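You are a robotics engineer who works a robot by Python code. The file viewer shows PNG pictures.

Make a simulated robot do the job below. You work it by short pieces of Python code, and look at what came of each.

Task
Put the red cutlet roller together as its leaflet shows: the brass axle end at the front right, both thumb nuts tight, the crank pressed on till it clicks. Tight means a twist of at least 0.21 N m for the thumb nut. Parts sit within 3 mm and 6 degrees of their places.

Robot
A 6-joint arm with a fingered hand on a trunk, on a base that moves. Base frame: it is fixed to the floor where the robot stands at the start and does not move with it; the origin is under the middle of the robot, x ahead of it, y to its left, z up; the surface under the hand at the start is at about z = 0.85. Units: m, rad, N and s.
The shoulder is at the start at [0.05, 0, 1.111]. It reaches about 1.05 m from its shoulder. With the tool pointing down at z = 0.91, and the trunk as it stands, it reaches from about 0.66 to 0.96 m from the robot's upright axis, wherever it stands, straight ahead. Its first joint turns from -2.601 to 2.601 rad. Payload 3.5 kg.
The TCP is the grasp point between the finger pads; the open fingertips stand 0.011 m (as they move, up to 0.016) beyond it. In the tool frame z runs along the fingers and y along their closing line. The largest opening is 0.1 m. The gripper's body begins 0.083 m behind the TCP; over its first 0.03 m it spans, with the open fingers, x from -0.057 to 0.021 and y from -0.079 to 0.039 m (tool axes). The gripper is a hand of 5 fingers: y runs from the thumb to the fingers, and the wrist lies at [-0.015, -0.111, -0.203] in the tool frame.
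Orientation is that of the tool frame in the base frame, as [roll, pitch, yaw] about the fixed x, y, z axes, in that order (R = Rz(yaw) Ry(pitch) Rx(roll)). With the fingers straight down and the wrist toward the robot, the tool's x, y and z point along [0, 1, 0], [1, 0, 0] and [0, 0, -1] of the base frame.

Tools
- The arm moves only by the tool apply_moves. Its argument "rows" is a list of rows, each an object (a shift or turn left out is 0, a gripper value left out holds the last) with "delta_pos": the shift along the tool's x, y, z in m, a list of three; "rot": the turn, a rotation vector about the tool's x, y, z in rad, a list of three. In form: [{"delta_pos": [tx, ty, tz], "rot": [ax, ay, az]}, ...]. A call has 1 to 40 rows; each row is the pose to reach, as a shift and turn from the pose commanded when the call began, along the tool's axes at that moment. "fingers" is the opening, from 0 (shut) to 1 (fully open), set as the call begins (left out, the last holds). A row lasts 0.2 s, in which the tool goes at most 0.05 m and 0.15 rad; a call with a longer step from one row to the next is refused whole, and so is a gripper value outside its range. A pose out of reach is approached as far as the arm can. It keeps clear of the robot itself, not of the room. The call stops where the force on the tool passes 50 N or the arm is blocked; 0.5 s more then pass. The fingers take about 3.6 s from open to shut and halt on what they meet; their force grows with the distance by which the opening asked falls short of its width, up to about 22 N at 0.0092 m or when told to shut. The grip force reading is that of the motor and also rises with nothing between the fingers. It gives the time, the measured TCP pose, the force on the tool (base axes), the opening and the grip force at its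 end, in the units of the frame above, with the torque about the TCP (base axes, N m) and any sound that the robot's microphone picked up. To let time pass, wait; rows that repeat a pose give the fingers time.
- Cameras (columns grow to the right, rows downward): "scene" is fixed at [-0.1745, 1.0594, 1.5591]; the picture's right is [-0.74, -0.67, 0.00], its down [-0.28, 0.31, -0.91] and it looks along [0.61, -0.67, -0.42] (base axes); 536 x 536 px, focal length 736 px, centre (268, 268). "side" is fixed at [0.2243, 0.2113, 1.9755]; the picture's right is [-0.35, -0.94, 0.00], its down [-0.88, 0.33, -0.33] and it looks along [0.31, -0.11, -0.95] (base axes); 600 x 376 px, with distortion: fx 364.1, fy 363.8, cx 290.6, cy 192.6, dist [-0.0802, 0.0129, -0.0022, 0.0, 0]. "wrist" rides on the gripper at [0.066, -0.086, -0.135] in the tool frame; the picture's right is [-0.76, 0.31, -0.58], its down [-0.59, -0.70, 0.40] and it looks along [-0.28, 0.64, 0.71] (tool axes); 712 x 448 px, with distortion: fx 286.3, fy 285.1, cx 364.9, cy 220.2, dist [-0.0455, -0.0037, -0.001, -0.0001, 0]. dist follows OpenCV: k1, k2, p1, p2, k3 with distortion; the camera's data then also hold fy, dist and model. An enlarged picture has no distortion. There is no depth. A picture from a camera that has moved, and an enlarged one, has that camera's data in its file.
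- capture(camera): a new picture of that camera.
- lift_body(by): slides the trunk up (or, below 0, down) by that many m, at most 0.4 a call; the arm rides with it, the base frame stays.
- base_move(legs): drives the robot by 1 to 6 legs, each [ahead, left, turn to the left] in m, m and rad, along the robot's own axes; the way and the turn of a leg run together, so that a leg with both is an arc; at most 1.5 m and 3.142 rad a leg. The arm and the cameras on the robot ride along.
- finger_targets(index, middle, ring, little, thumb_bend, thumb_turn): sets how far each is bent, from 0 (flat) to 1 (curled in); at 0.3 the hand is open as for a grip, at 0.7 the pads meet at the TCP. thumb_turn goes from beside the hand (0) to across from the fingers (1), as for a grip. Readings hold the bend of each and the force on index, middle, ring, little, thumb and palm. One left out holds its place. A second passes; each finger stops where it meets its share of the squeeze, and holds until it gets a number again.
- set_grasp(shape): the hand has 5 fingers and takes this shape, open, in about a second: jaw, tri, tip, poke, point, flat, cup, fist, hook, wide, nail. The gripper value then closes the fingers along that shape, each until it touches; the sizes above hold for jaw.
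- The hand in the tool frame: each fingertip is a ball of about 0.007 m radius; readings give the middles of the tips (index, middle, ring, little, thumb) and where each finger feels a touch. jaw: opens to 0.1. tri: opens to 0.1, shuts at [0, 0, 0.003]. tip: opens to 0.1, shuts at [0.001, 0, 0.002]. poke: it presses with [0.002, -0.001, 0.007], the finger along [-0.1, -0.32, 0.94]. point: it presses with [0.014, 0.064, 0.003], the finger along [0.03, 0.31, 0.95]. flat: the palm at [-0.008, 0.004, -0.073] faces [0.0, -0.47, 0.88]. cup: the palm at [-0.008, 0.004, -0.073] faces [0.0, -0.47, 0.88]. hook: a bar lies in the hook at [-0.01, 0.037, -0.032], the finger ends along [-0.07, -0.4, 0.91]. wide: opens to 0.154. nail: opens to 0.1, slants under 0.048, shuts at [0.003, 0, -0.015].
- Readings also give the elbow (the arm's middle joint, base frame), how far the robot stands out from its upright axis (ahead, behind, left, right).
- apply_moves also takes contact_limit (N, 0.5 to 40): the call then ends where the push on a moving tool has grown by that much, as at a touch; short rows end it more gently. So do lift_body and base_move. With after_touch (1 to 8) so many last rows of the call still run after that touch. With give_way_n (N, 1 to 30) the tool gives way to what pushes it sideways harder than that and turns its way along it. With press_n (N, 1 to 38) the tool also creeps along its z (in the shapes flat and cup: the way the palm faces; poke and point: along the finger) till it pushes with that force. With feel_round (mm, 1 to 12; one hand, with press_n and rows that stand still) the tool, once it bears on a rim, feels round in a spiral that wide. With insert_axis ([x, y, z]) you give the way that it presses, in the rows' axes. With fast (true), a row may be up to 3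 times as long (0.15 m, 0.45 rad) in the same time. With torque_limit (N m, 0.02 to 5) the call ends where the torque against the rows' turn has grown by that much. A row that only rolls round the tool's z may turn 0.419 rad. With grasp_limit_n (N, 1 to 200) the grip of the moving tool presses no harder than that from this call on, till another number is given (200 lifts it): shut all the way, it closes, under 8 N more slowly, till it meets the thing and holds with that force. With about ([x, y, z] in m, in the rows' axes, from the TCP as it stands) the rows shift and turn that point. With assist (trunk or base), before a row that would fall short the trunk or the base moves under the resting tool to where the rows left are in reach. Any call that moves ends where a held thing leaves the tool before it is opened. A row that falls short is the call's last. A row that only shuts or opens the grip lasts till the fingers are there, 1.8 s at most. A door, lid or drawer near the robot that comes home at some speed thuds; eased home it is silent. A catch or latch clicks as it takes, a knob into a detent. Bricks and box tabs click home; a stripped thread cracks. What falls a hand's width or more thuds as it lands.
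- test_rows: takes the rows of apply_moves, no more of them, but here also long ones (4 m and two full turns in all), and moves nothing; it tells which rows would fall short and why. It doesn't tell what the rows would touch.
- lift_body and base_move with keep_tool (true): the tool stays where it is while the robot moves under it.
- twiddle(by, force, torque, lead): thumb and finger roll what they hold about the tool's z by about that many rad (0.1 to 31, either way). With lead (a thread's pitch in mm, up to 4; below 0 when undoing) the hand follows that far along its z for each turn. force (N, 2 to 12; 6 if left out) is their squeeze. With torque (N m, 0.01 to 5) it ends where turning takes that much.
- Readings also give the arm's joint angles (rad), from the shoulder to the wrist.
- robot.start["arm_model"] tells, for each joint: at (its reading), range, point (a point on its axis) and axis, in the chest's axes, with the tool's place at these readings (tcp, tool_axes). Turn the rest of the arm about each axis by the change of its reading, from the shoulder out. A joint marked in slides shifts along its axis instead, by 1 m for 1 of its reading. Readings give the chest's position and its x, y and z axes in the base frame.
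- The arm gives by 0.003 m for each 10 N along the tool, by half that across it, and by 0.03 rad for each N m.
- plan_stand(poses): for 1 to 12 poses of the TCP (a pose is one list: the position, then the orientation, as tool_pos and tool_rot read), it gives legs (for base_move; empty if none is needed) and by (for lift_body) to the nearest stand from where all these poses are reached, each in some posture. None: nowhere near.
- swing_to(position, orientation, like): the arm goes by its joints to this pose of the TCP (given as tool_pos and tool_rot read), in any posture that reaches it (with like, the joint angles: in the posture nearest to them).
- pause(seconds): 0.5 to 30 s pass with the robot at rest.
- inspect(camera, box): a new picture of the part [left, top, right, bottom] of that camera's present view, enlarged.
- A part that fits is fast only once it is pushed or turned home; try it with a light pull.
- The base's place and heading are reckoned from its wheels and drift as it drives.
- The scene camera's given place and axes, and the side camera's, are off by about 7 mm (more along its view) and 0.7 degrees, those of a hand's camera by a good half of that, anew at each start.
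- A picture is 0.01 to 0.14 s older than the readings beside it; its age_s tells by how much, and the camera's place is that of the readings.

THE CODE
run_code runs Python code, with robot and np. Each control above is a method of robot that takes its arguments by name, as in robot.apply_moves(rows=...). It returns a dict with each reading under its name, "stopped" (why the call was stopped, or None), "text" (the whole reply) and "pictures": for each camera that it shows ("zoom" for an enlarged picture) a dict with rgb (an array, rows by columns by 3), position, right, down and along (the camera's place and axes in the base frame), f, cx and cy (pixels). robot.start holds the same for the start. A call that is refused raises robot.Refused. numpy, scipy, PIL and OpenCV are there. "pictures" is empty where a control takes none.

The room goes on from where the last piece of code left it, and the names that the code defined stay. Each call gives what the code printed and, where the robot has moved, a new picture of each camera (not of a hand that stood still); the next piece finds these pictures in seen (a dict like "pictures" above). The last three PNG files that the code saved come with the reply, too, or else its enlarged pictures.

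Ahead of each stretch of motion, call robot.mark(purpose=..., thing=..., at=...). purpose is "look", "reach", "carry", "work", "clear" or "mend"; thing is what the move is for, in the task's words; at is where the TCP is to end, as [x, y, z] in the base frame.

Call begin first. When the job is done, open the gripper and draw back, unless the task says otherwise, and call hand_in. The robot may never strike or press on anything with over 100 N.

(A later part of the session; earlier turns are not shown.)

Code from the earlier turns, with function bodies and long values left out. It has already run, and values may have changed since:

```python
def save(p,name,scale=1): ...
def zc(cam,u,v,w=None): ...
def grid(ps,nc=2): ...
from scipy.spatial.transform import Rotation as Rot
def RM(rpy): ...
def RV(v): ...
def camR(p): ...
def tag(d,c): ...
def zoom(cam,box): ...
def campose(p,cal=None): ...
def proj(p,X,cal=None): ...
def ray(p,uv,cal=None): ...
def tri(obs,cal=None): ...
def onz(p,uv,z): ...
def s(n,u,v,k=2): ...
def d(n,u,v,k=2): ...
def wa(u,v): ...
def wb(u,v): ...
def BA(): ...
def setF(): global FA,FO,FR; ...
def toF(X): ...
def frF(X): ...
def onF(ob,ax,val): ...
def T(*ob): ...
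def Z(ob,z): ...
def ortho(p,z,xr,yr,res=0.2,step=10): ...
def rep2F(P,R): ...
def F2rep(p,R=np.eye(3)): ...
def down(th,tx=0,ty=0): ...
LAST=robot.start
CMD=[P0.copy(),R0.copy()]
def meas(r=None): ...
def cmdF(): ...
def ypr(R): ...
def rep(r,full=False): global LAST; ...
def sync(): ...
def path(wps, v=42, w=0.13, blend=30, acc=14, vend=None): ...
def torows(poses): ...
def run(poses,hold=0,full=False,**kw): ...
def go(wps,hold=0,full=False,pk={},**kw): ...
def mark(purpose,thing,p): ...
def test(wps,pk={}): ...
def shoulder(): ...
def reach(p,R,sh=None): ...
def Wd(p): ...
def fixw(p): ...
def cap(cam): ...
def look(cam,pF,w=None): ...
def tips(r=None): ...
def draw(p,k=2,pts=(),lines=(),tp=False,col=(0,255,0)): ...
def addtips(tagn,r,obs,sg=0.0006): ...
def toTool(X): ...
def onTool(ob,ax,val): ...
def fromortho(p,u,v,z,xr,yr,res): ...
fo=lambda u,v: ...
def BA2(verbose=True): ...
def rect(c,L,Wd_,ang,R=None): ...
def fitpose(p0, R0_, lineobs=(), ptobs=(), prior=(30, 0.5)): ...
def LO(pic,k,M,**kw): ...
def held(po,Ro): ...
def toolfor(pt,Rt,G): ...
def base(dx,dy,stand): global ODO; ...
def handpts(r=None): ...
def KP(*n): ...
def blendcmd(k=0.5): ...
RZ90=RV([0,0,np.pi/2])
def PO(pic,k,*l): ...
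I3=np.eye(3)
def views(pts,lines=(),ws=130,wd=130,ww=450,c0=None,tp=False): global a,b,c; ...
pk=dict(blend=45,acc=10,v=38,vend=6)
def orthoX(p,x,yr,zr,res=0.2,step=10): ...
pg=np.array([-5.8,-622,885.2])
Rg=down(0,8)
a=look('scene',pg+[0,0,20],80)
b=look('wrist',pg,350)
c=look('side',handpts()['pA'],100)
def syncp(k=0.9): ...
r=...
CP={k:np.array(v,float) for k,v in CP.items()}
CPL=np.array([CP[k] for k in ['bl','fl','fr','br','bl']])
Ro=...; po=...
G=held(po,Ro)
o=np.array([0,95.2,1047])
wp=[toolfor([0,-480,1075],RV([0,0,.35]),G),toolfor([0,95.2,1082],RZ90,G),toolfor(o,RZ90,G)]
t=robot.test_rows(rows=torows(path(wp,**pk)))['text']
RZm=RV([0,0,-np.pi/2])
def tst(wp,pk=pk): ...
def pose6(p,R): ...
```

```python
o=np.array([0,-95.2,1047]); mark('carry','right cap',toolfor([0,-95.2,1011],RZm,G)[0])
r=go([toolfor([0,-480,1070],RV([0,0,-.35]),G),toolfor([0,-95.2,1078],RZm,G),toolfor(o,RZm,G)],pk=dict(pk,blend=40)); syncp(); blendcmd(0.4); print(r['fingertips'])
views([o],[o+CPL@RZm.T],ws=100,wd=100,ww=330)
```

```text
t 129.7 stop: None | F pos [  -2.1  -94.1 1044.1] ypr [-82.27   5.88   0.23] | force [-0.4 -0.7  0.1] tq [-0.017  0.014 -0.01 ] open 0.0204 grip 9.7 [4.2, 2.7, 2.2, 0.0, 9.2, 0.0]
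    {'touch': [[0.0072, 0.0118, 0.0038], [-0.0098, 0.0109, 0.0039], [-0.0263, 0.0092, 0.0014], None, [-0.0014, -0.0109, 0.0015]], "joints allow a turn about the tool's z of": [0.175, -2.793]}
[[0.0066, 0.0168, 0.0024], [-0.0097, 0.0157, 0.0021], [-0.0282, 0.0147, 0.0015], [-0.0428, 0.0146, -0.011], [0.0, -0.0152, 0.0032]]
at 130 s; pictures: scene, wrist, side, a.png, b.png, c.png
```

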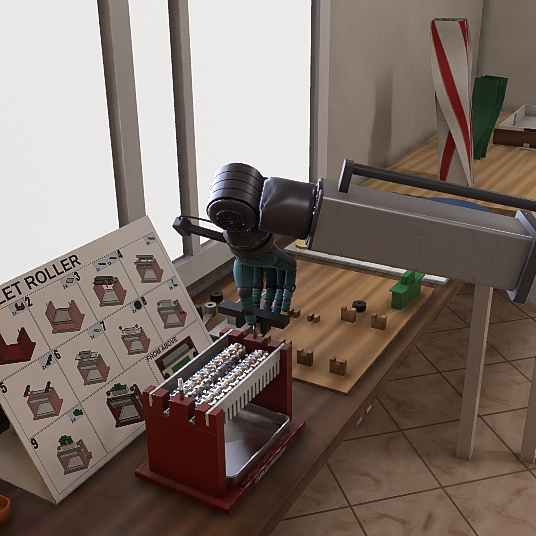

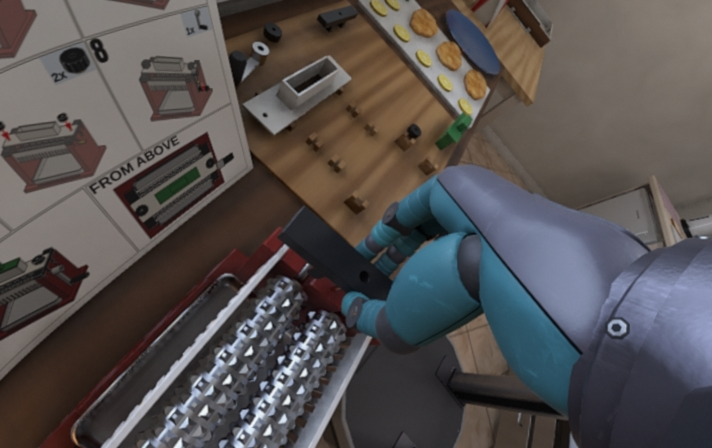

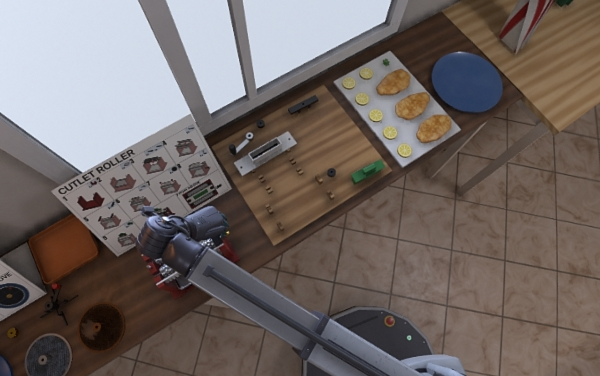

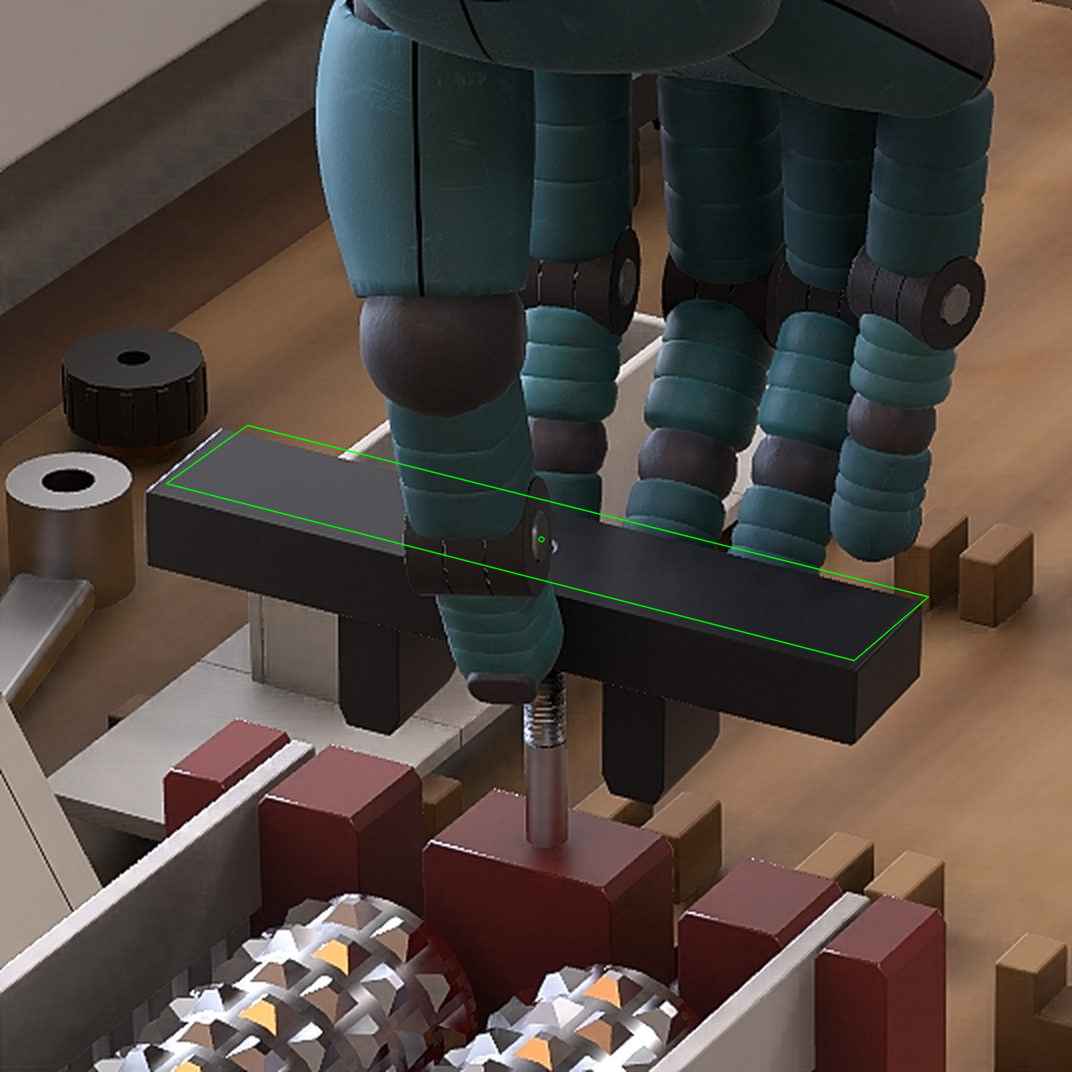

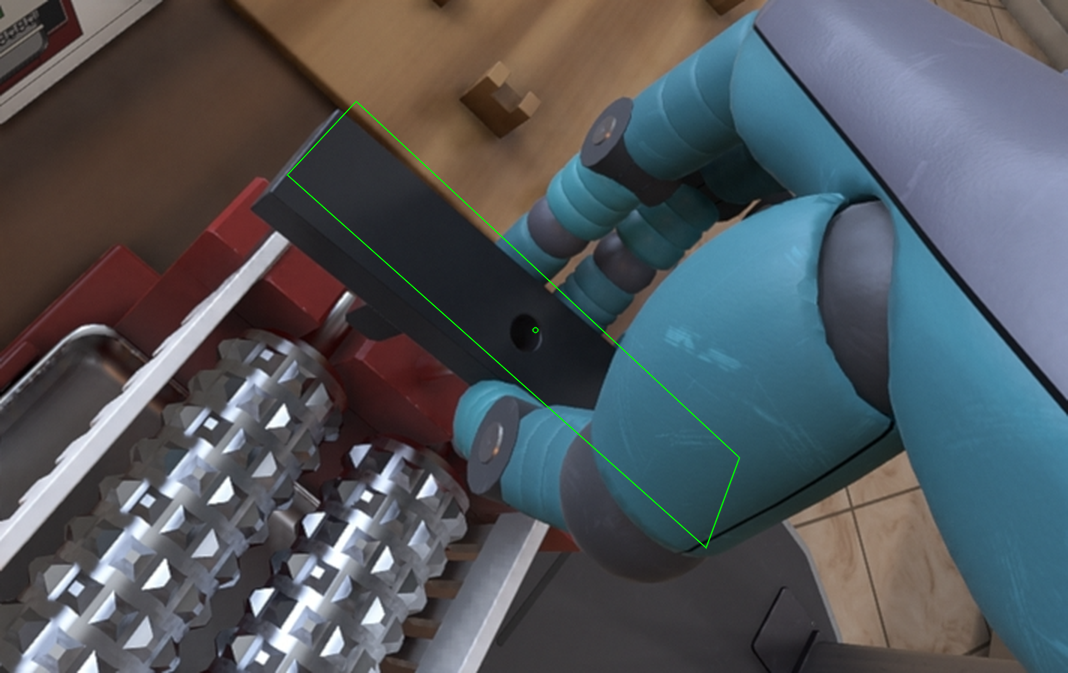

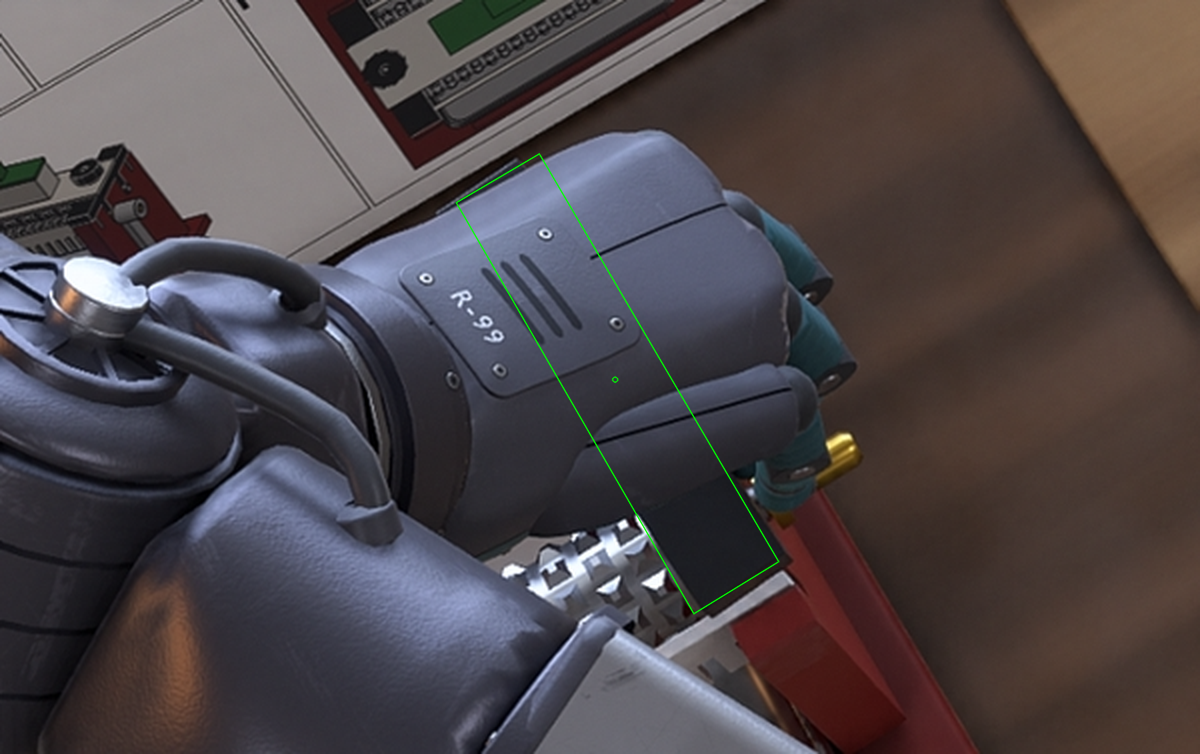

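```python
po,Ro=fitpose(o,RZm,[],PO(a,2,((222,428),CP['bl']),((146,492),CP['fl']),((149,565),CP['fl2']),((854,671),CP['fr']),((853,745),CP['fr2']),((920,603),CP['br']),((919,676),CP['br2']))+PO(c,2,((518,158),CP['bl']),((437,212),CP['fl']),((775,557),CP['br']))+PO(b,1.5,((338,109),CP['bl']),((268,190),CP['fl']),((526,333),CP['h'])))
def bright(p,g=.45): q=dict(p); q['rgb']=(255*(p['rgb']/255.)**g).astype(np.uint8); return q
L=[po+CPL@Ro.T]
save(draw(bright(c),2,[po],L),'c.png'); save(draw(bright(a),2,[po]+KP('studR'),L),'a.png')
```

```text
pose [   0.8  -92.9 1046.8] rpy [  1.25  -1.63 -87.52] sd [0.1 0.2 0.1] [0.45 0.11 0.12] res [ 0.2  0.1  0.1 -0.1  0.1  0.2 -0.9 -0.3 -0.6  0.7  0.2 -0.8  0.4  0.2 -0.4  0.3 -0.2 -0.2  1.2  0.1  0.3  0.1  0.5  0.1  0.1  0.6]
at 130 s; pictures: c.png, a.png
```

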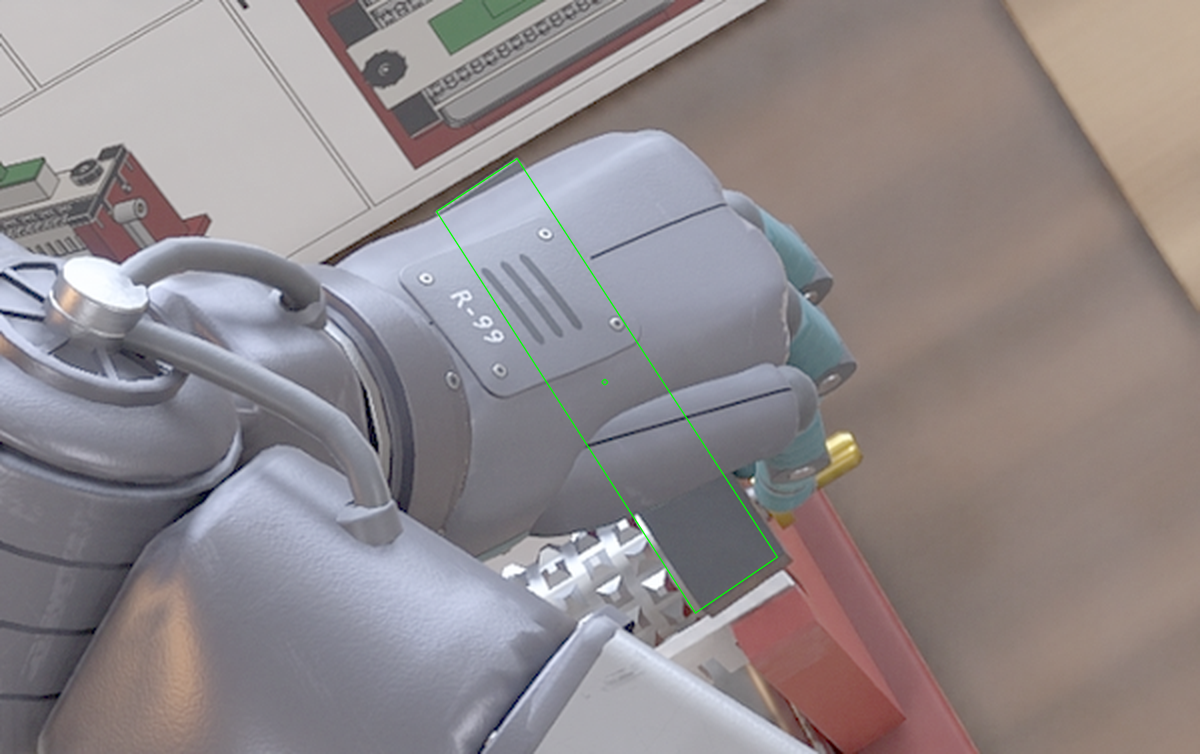

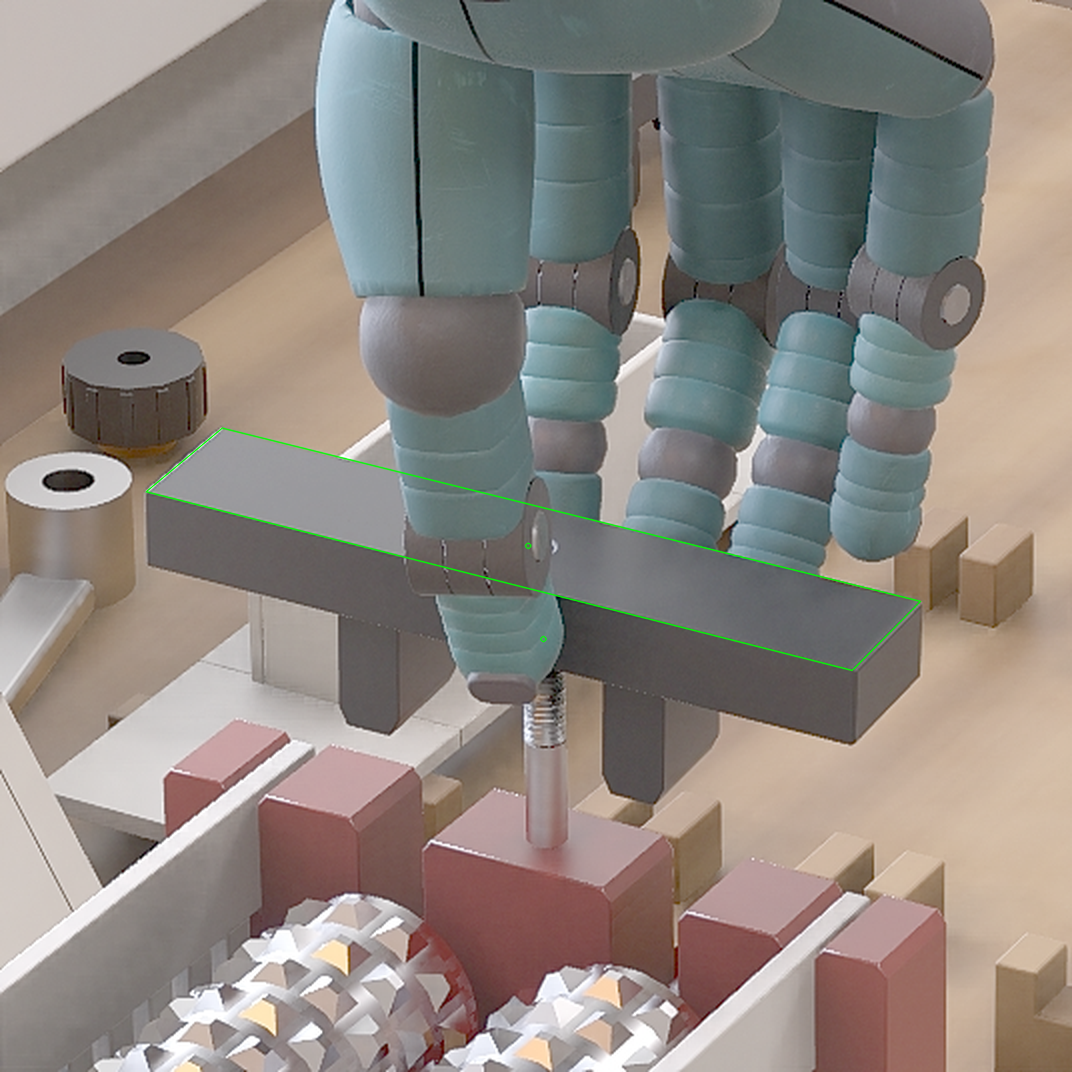

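```python
G=held(po,Ro); o=np.array([0,-95.2,1011.2]); pt,Rt=toolfor(o,RZm,G)
r=run([toolfor([0,-95.2,z],RZm,G) for z in [1046.5,1045.5,1043.5,1040,1035,1030,1025,1020,1015,1012,1010]],contact_limit=3); print('seat',pt)
views([o],[o+CPL@RZm.T],ws=100,wd=100,ww=330)
```

```text
t 131.2 stop: stopped in row 5: the force on the tool changed by as much as was asked; the commanded pose now lies on the row's line, as far along as the tool got | F pos [  -3.3  -96.8 1039.1] ypr [-84.83   7.6   -0.92] | force [0.4 0.  0.5] tq [-0.024 -0.015  0.   ] open 0.0211 grip 10.0 [4.1, 2.7, 2.0, 0.0, 8.9, 0.0]
    {'touch': [[0.0069, 0.0134, 0.0039], [-0.0096, 0.0114, 0.0036], [-0.0274, 0.0086, 0.0003], None, [-0.0016, -0.0098, 0.0012]], "joints allow a turn about the tool's z of": [0.0, -2.793], 'stopped in row 5': "the force on the tool changed by as much as was asked; the commanded pose now lies on the row's line, as far along as the tool got"}
seat [  -3.0287  -96.1593 1008.4964]
at 131 s; pictures: scene, wrist, side, a.png, b.png, c.png
```

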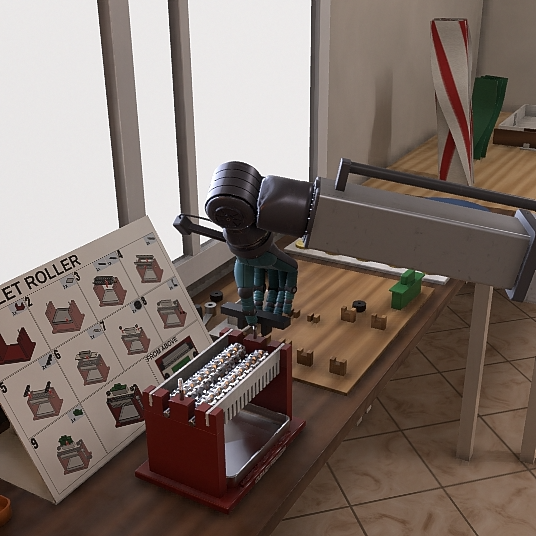

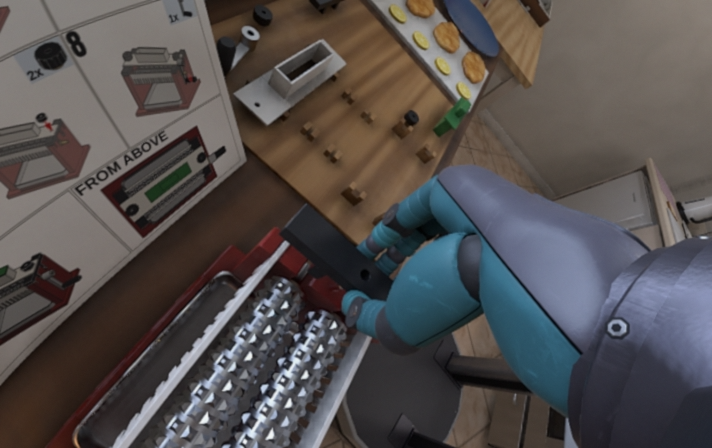

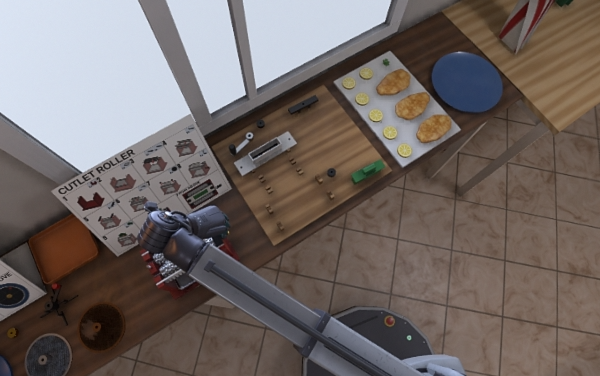

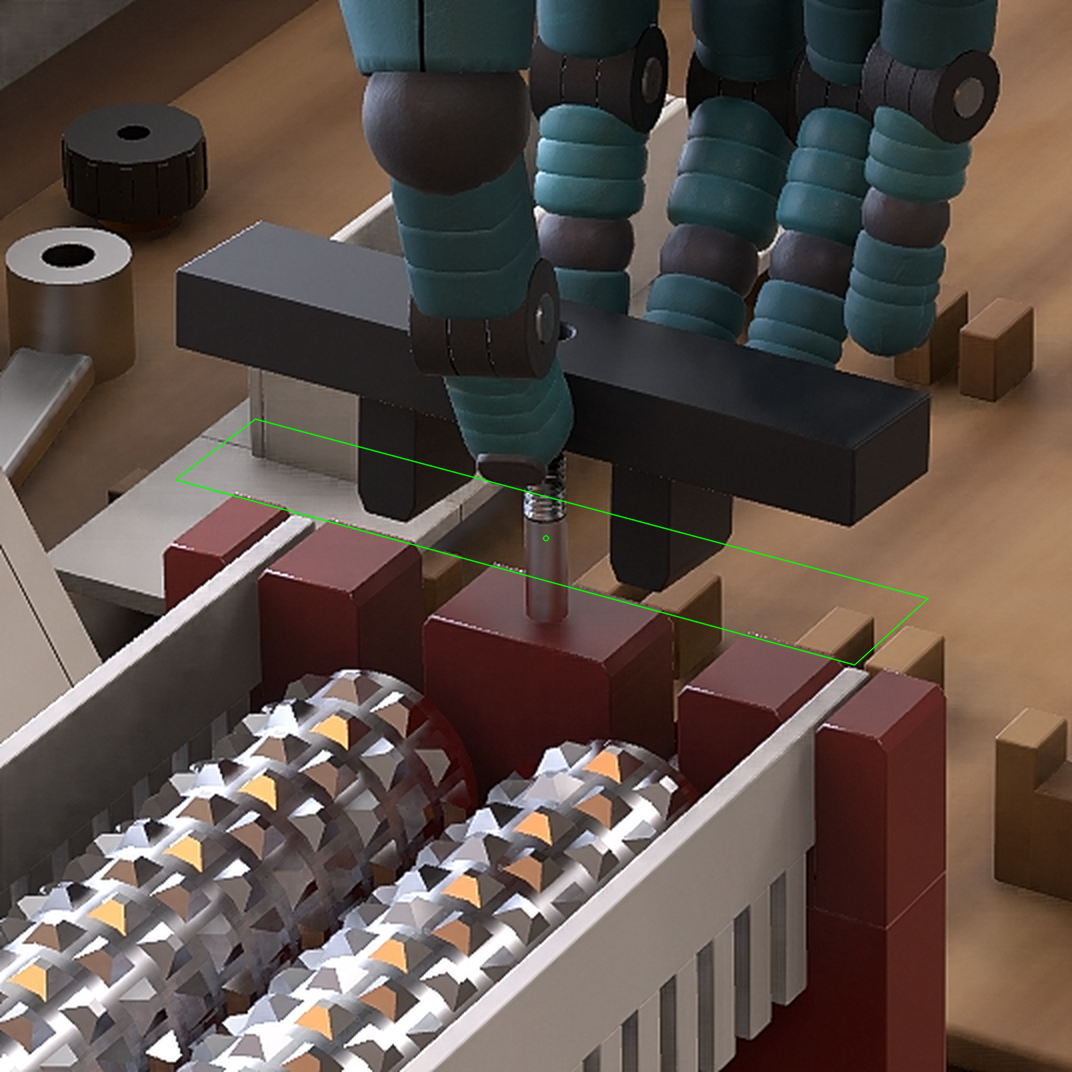

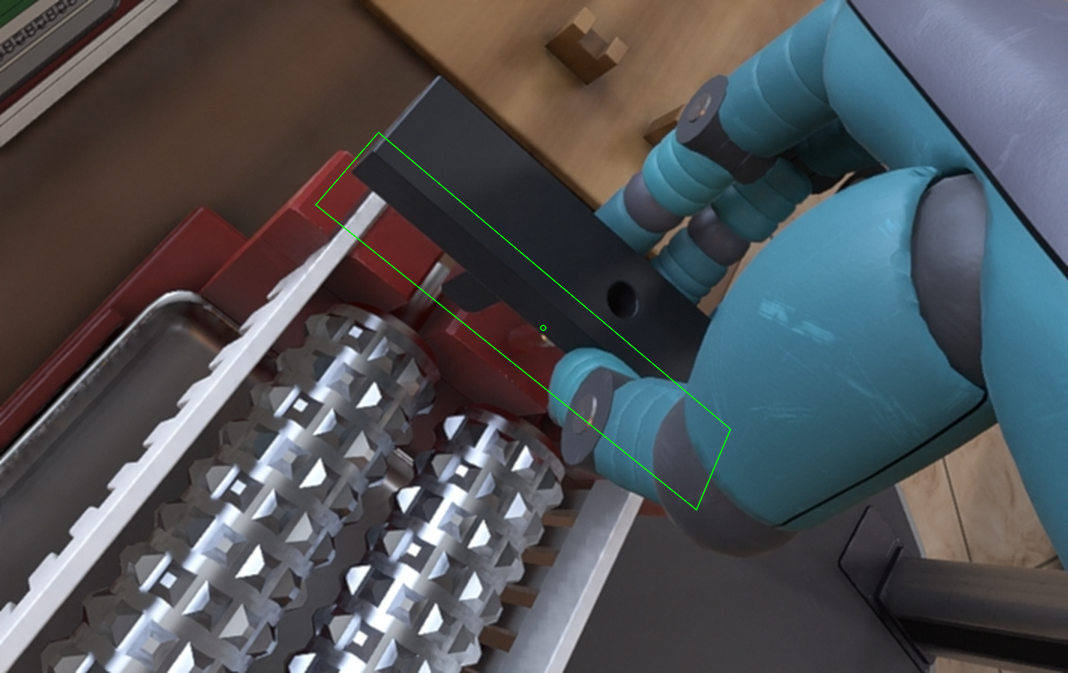

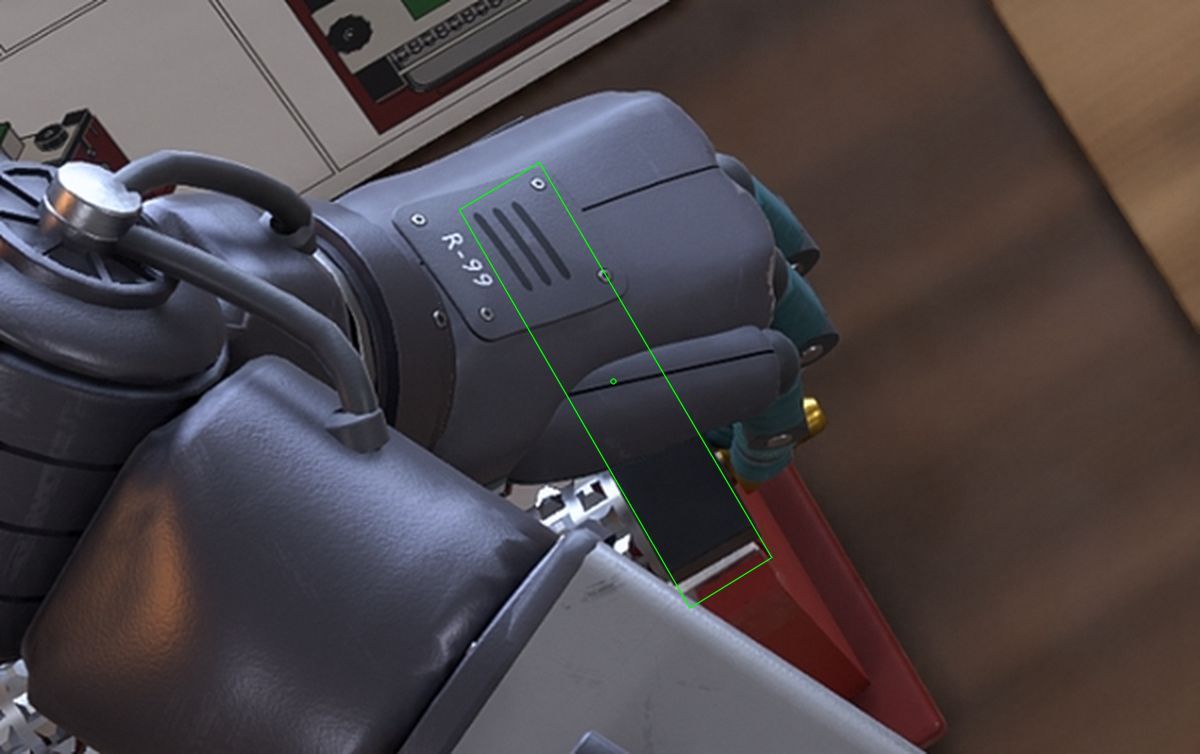

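```python
po,Ro=fitpose([0,-95.2,1043],RZm,[],PO(a,2,((261,221),CP['bl']),((176,272),CP['fl']),((178,345),CP['fl2']),((852,450),CP['fr']),((851,526),CP['fr2']),((931,395),CP['br']),((928,469),CP['br2']))+PO(c,2,((523,116),CP['bl']),((749,518),CP['br']))+PO(b,1.5,((440,75),CP['bl']),((371,151),CP['fl']),((623,300),CP['h'])))
print('hole underside',po+Ro@[0,0,-12])
L=[po+CPL@Ro.T]
save(draw(bright(c),2,[po],L),'c.png'); save(draw(bright(a),2,[po,po+Ro@[0,0,-12]]+KP('studR','Rbi','Rfi','Rfo'),L),'a.png')
```

```text
pose [   0.9  -98.  1042.9] rpy [ -0.51   2.82 -91.21] sd [0.1 0.2 0.1] [0.43 0.1  0.12] res [-0.8 -0.3  0.  -0.4 -0.3  1.2  0.4 -0.8  0.2  0.8 -0.7 -1.4 -0.   0.8 -0.1 -0.9  1.2  3.   0.  -1.1  0.4 -1.4 -0.2 -1.1]
hole underside [   0.7915  -97.3689 1030.9326]
at 131 s; pictures: c.png, a.png
```

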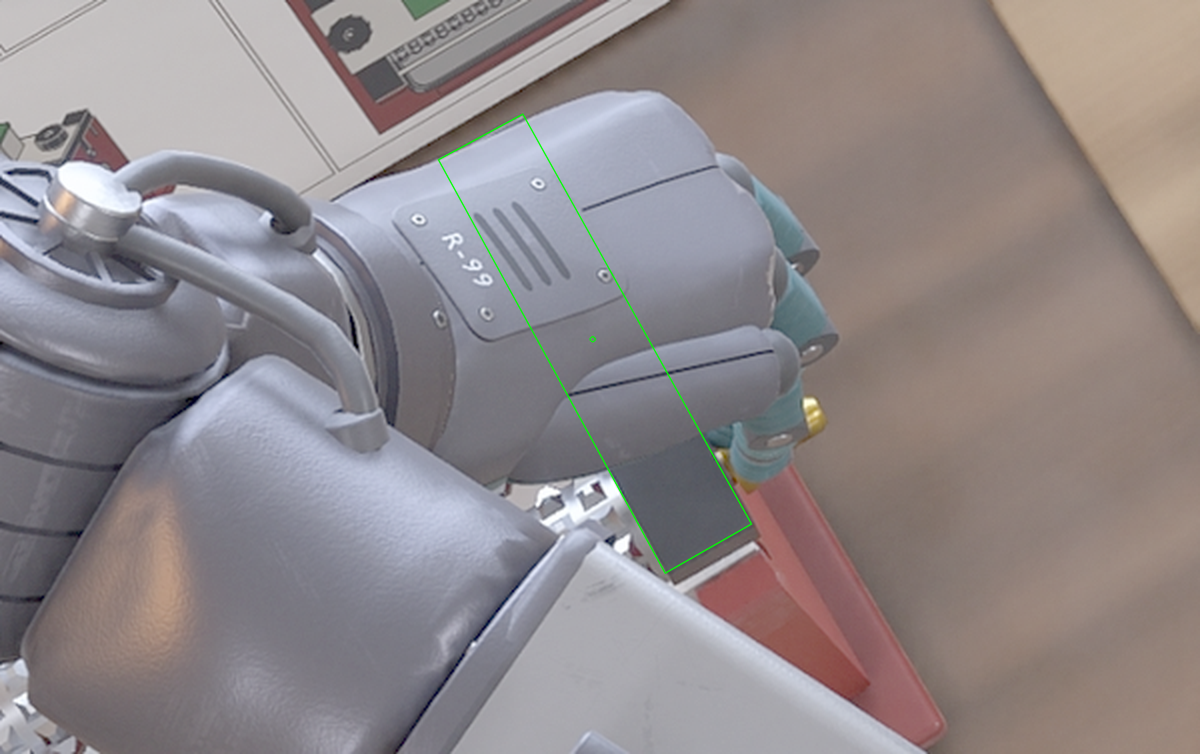

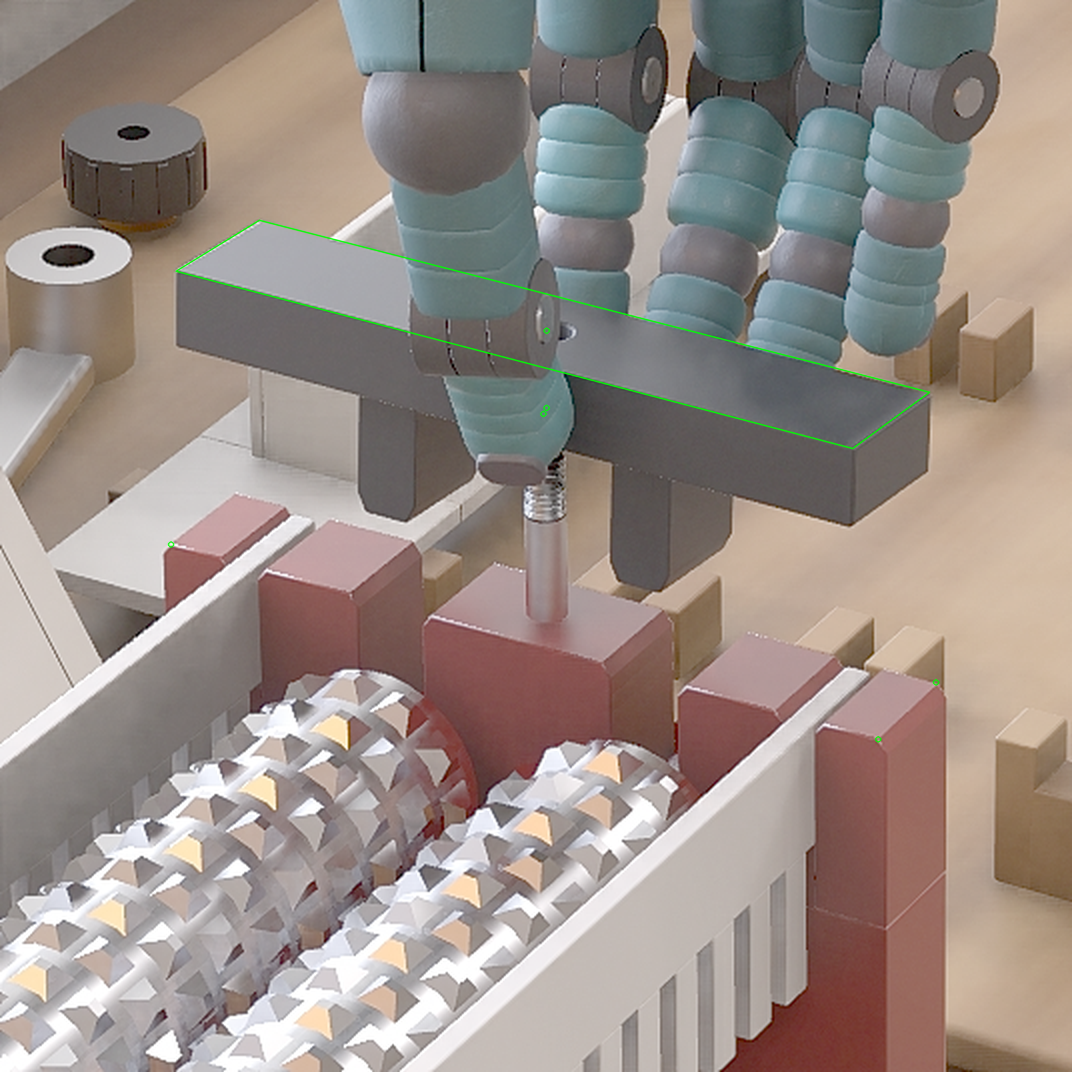

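```python
G=held(po,Ro); pt,Rt=toolfor(o,RZm,G)
r=run([toolfor([0,-95.3,z],RZm,G) for z in [1044,1043.8,1042.5,1040,1035,1030,1025,1020,1015,1012,1010]],contact_limit=3); print('seat',pt)
views([o],[o+CPL@RZm.T],ws=100,wd=100,ww=330)
```

```text
t 133.4 stop: stopped in row 8: the force on the tool changed by as much as was asked; the commanded pose now lies on the row's line, as far along as the tool got | F pos [  -4.7  -93.8 1024.2] ypr [-83.79   4.79  -0.75] | force [ 0.9 -1.5 -0.1] tq [-0.008  0.012  0.   ] open 0.0165 grip 10.1 [4.9, 3.0, 1.3, 0.0, 7.9, 0.1]
    {'touch': [[0.0069, 0.013, 0.0036], [-0.0091, 0.0108, 0.0042], [-0.027, 0.0089, -0.0001], None, [0.0001, -0.01, 0.0031]], "joints allow a turn about the tool's z of": [0.175, -2.793], 'stopped in row 8': "the force on the tool changed by as much as was asked; the commanded pose now lies on the row's line, as far along as the tool got"}
seat [  -4.1327  -94.3577 1007.2996]
at 133 s; pictures: scene, wrist, side, a.png, b.png, c.png
```

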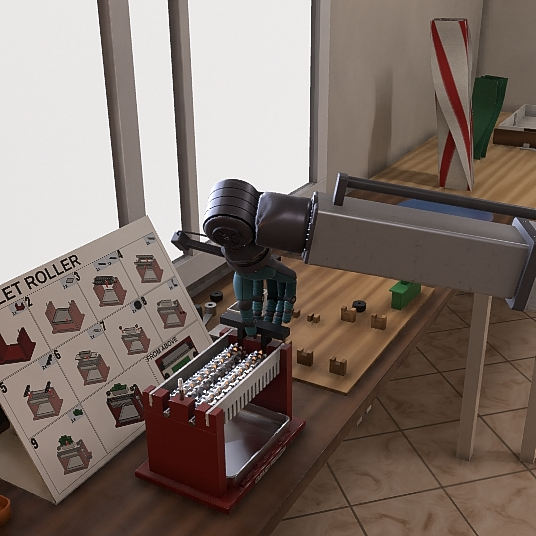

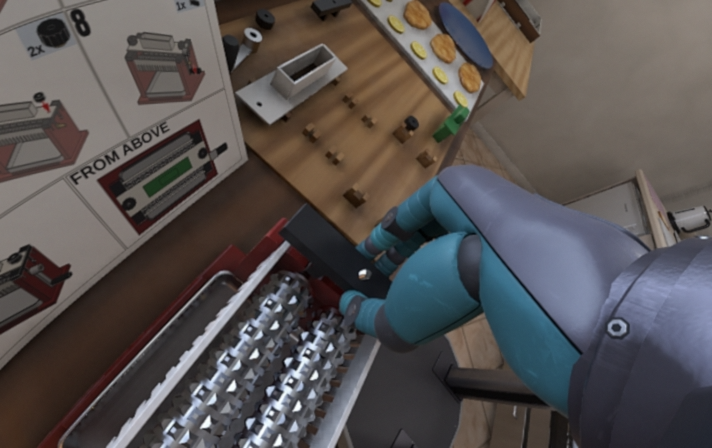

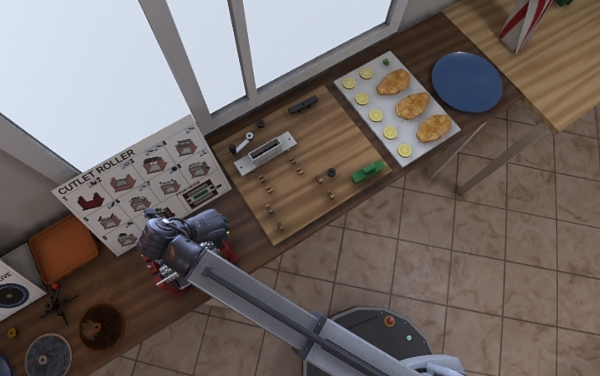

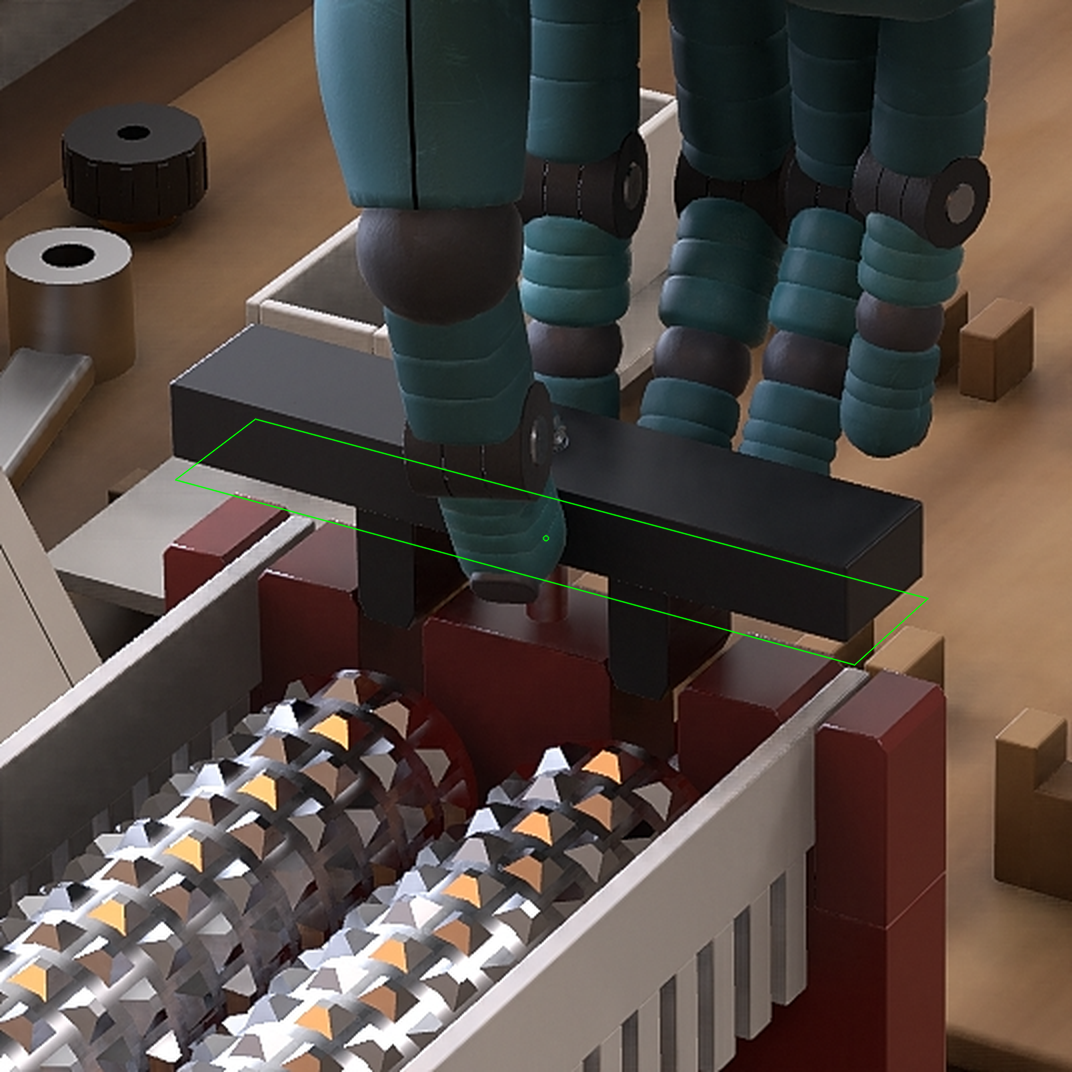

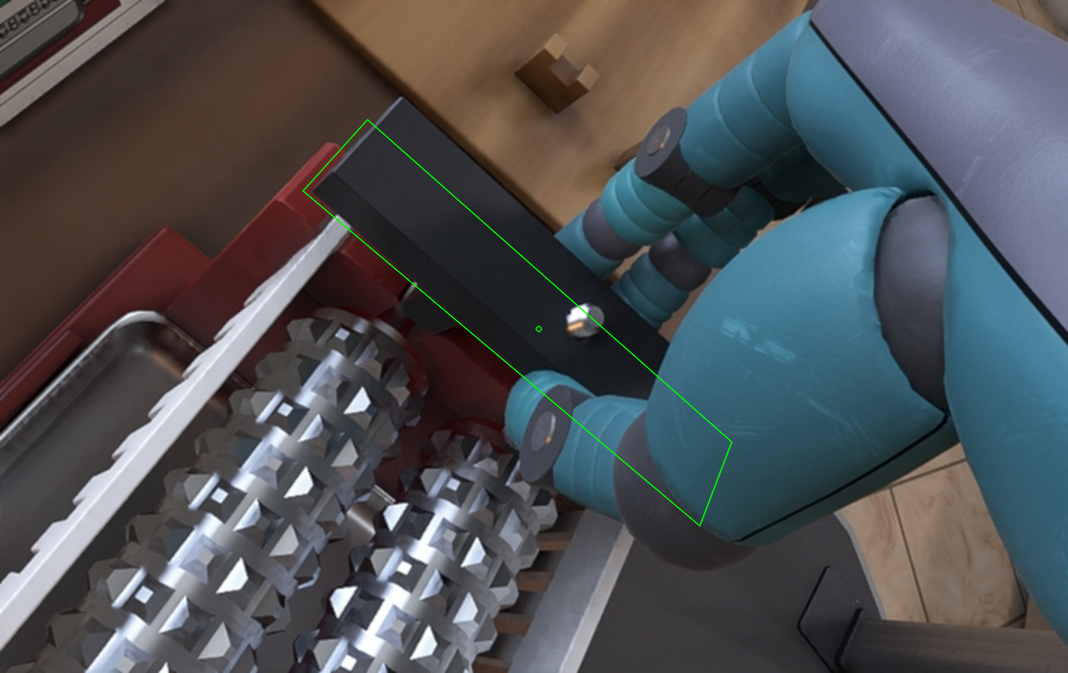

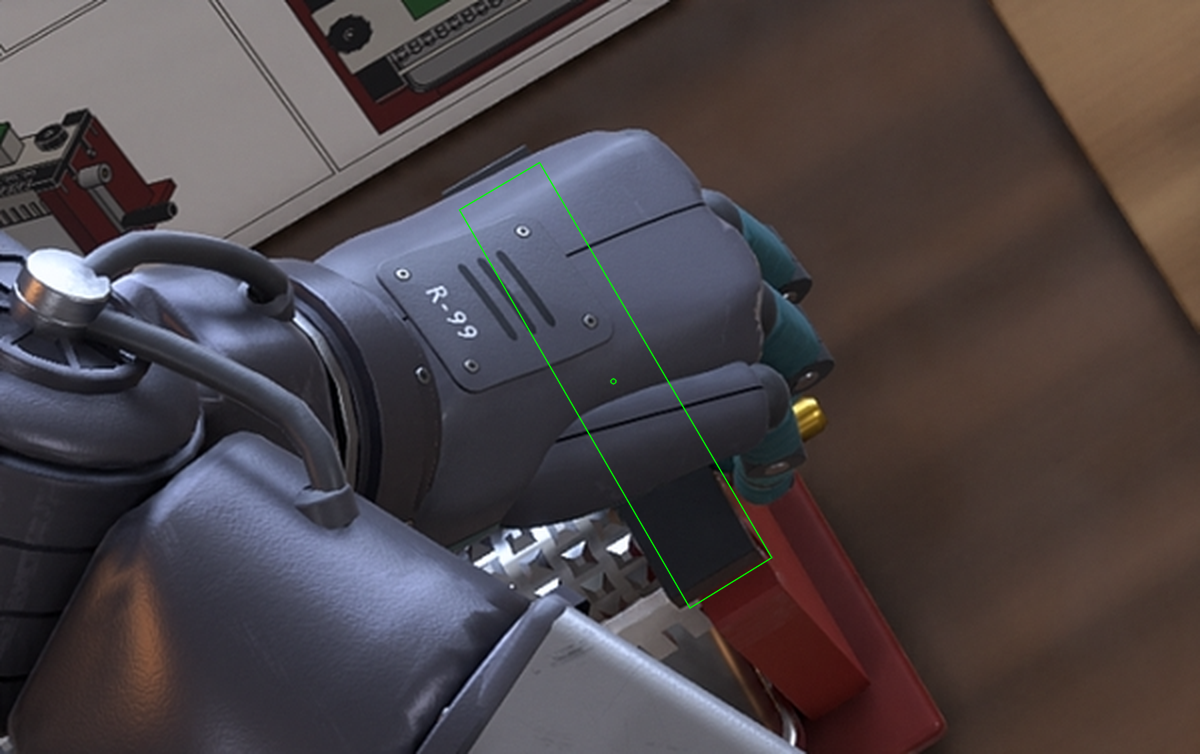

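```python
p,R=cmdF()
r=run([(np.r_[p[:2]+[.3,-.7],z],R) for z in [1023,1019,1014,1010,1007.5,1006]],contact_limit=5)
views([o],[o+CPL@RZm.T],ws=100,wd=100,ww=330)
```

```text
t 135.0 stop: None | F pos [  -3.1  -94.1 1007.2] ypr [-83.79   4.67  -0.75] | force [ 0.1 -0.9  3.4] tq [-0.078  0.017  0.01 ] open 0.0171 grip 9.6 [4.4, 3.0, 2.2, 0.0, 9.0, 0.1]
    {'touch': [[0.0071, 0.0129, 0.0037], [-0.0099, 0.0109, 0.0037], [-0.0271, 0.008, 0.0009], None, [0.0002, -0.0113, 0.0019]], "joints allow a turn about the tool's z of": [0.175, -2.793]}
at 135 s; pictures: scene, wrist, side, a.png, b.png, c.png
```

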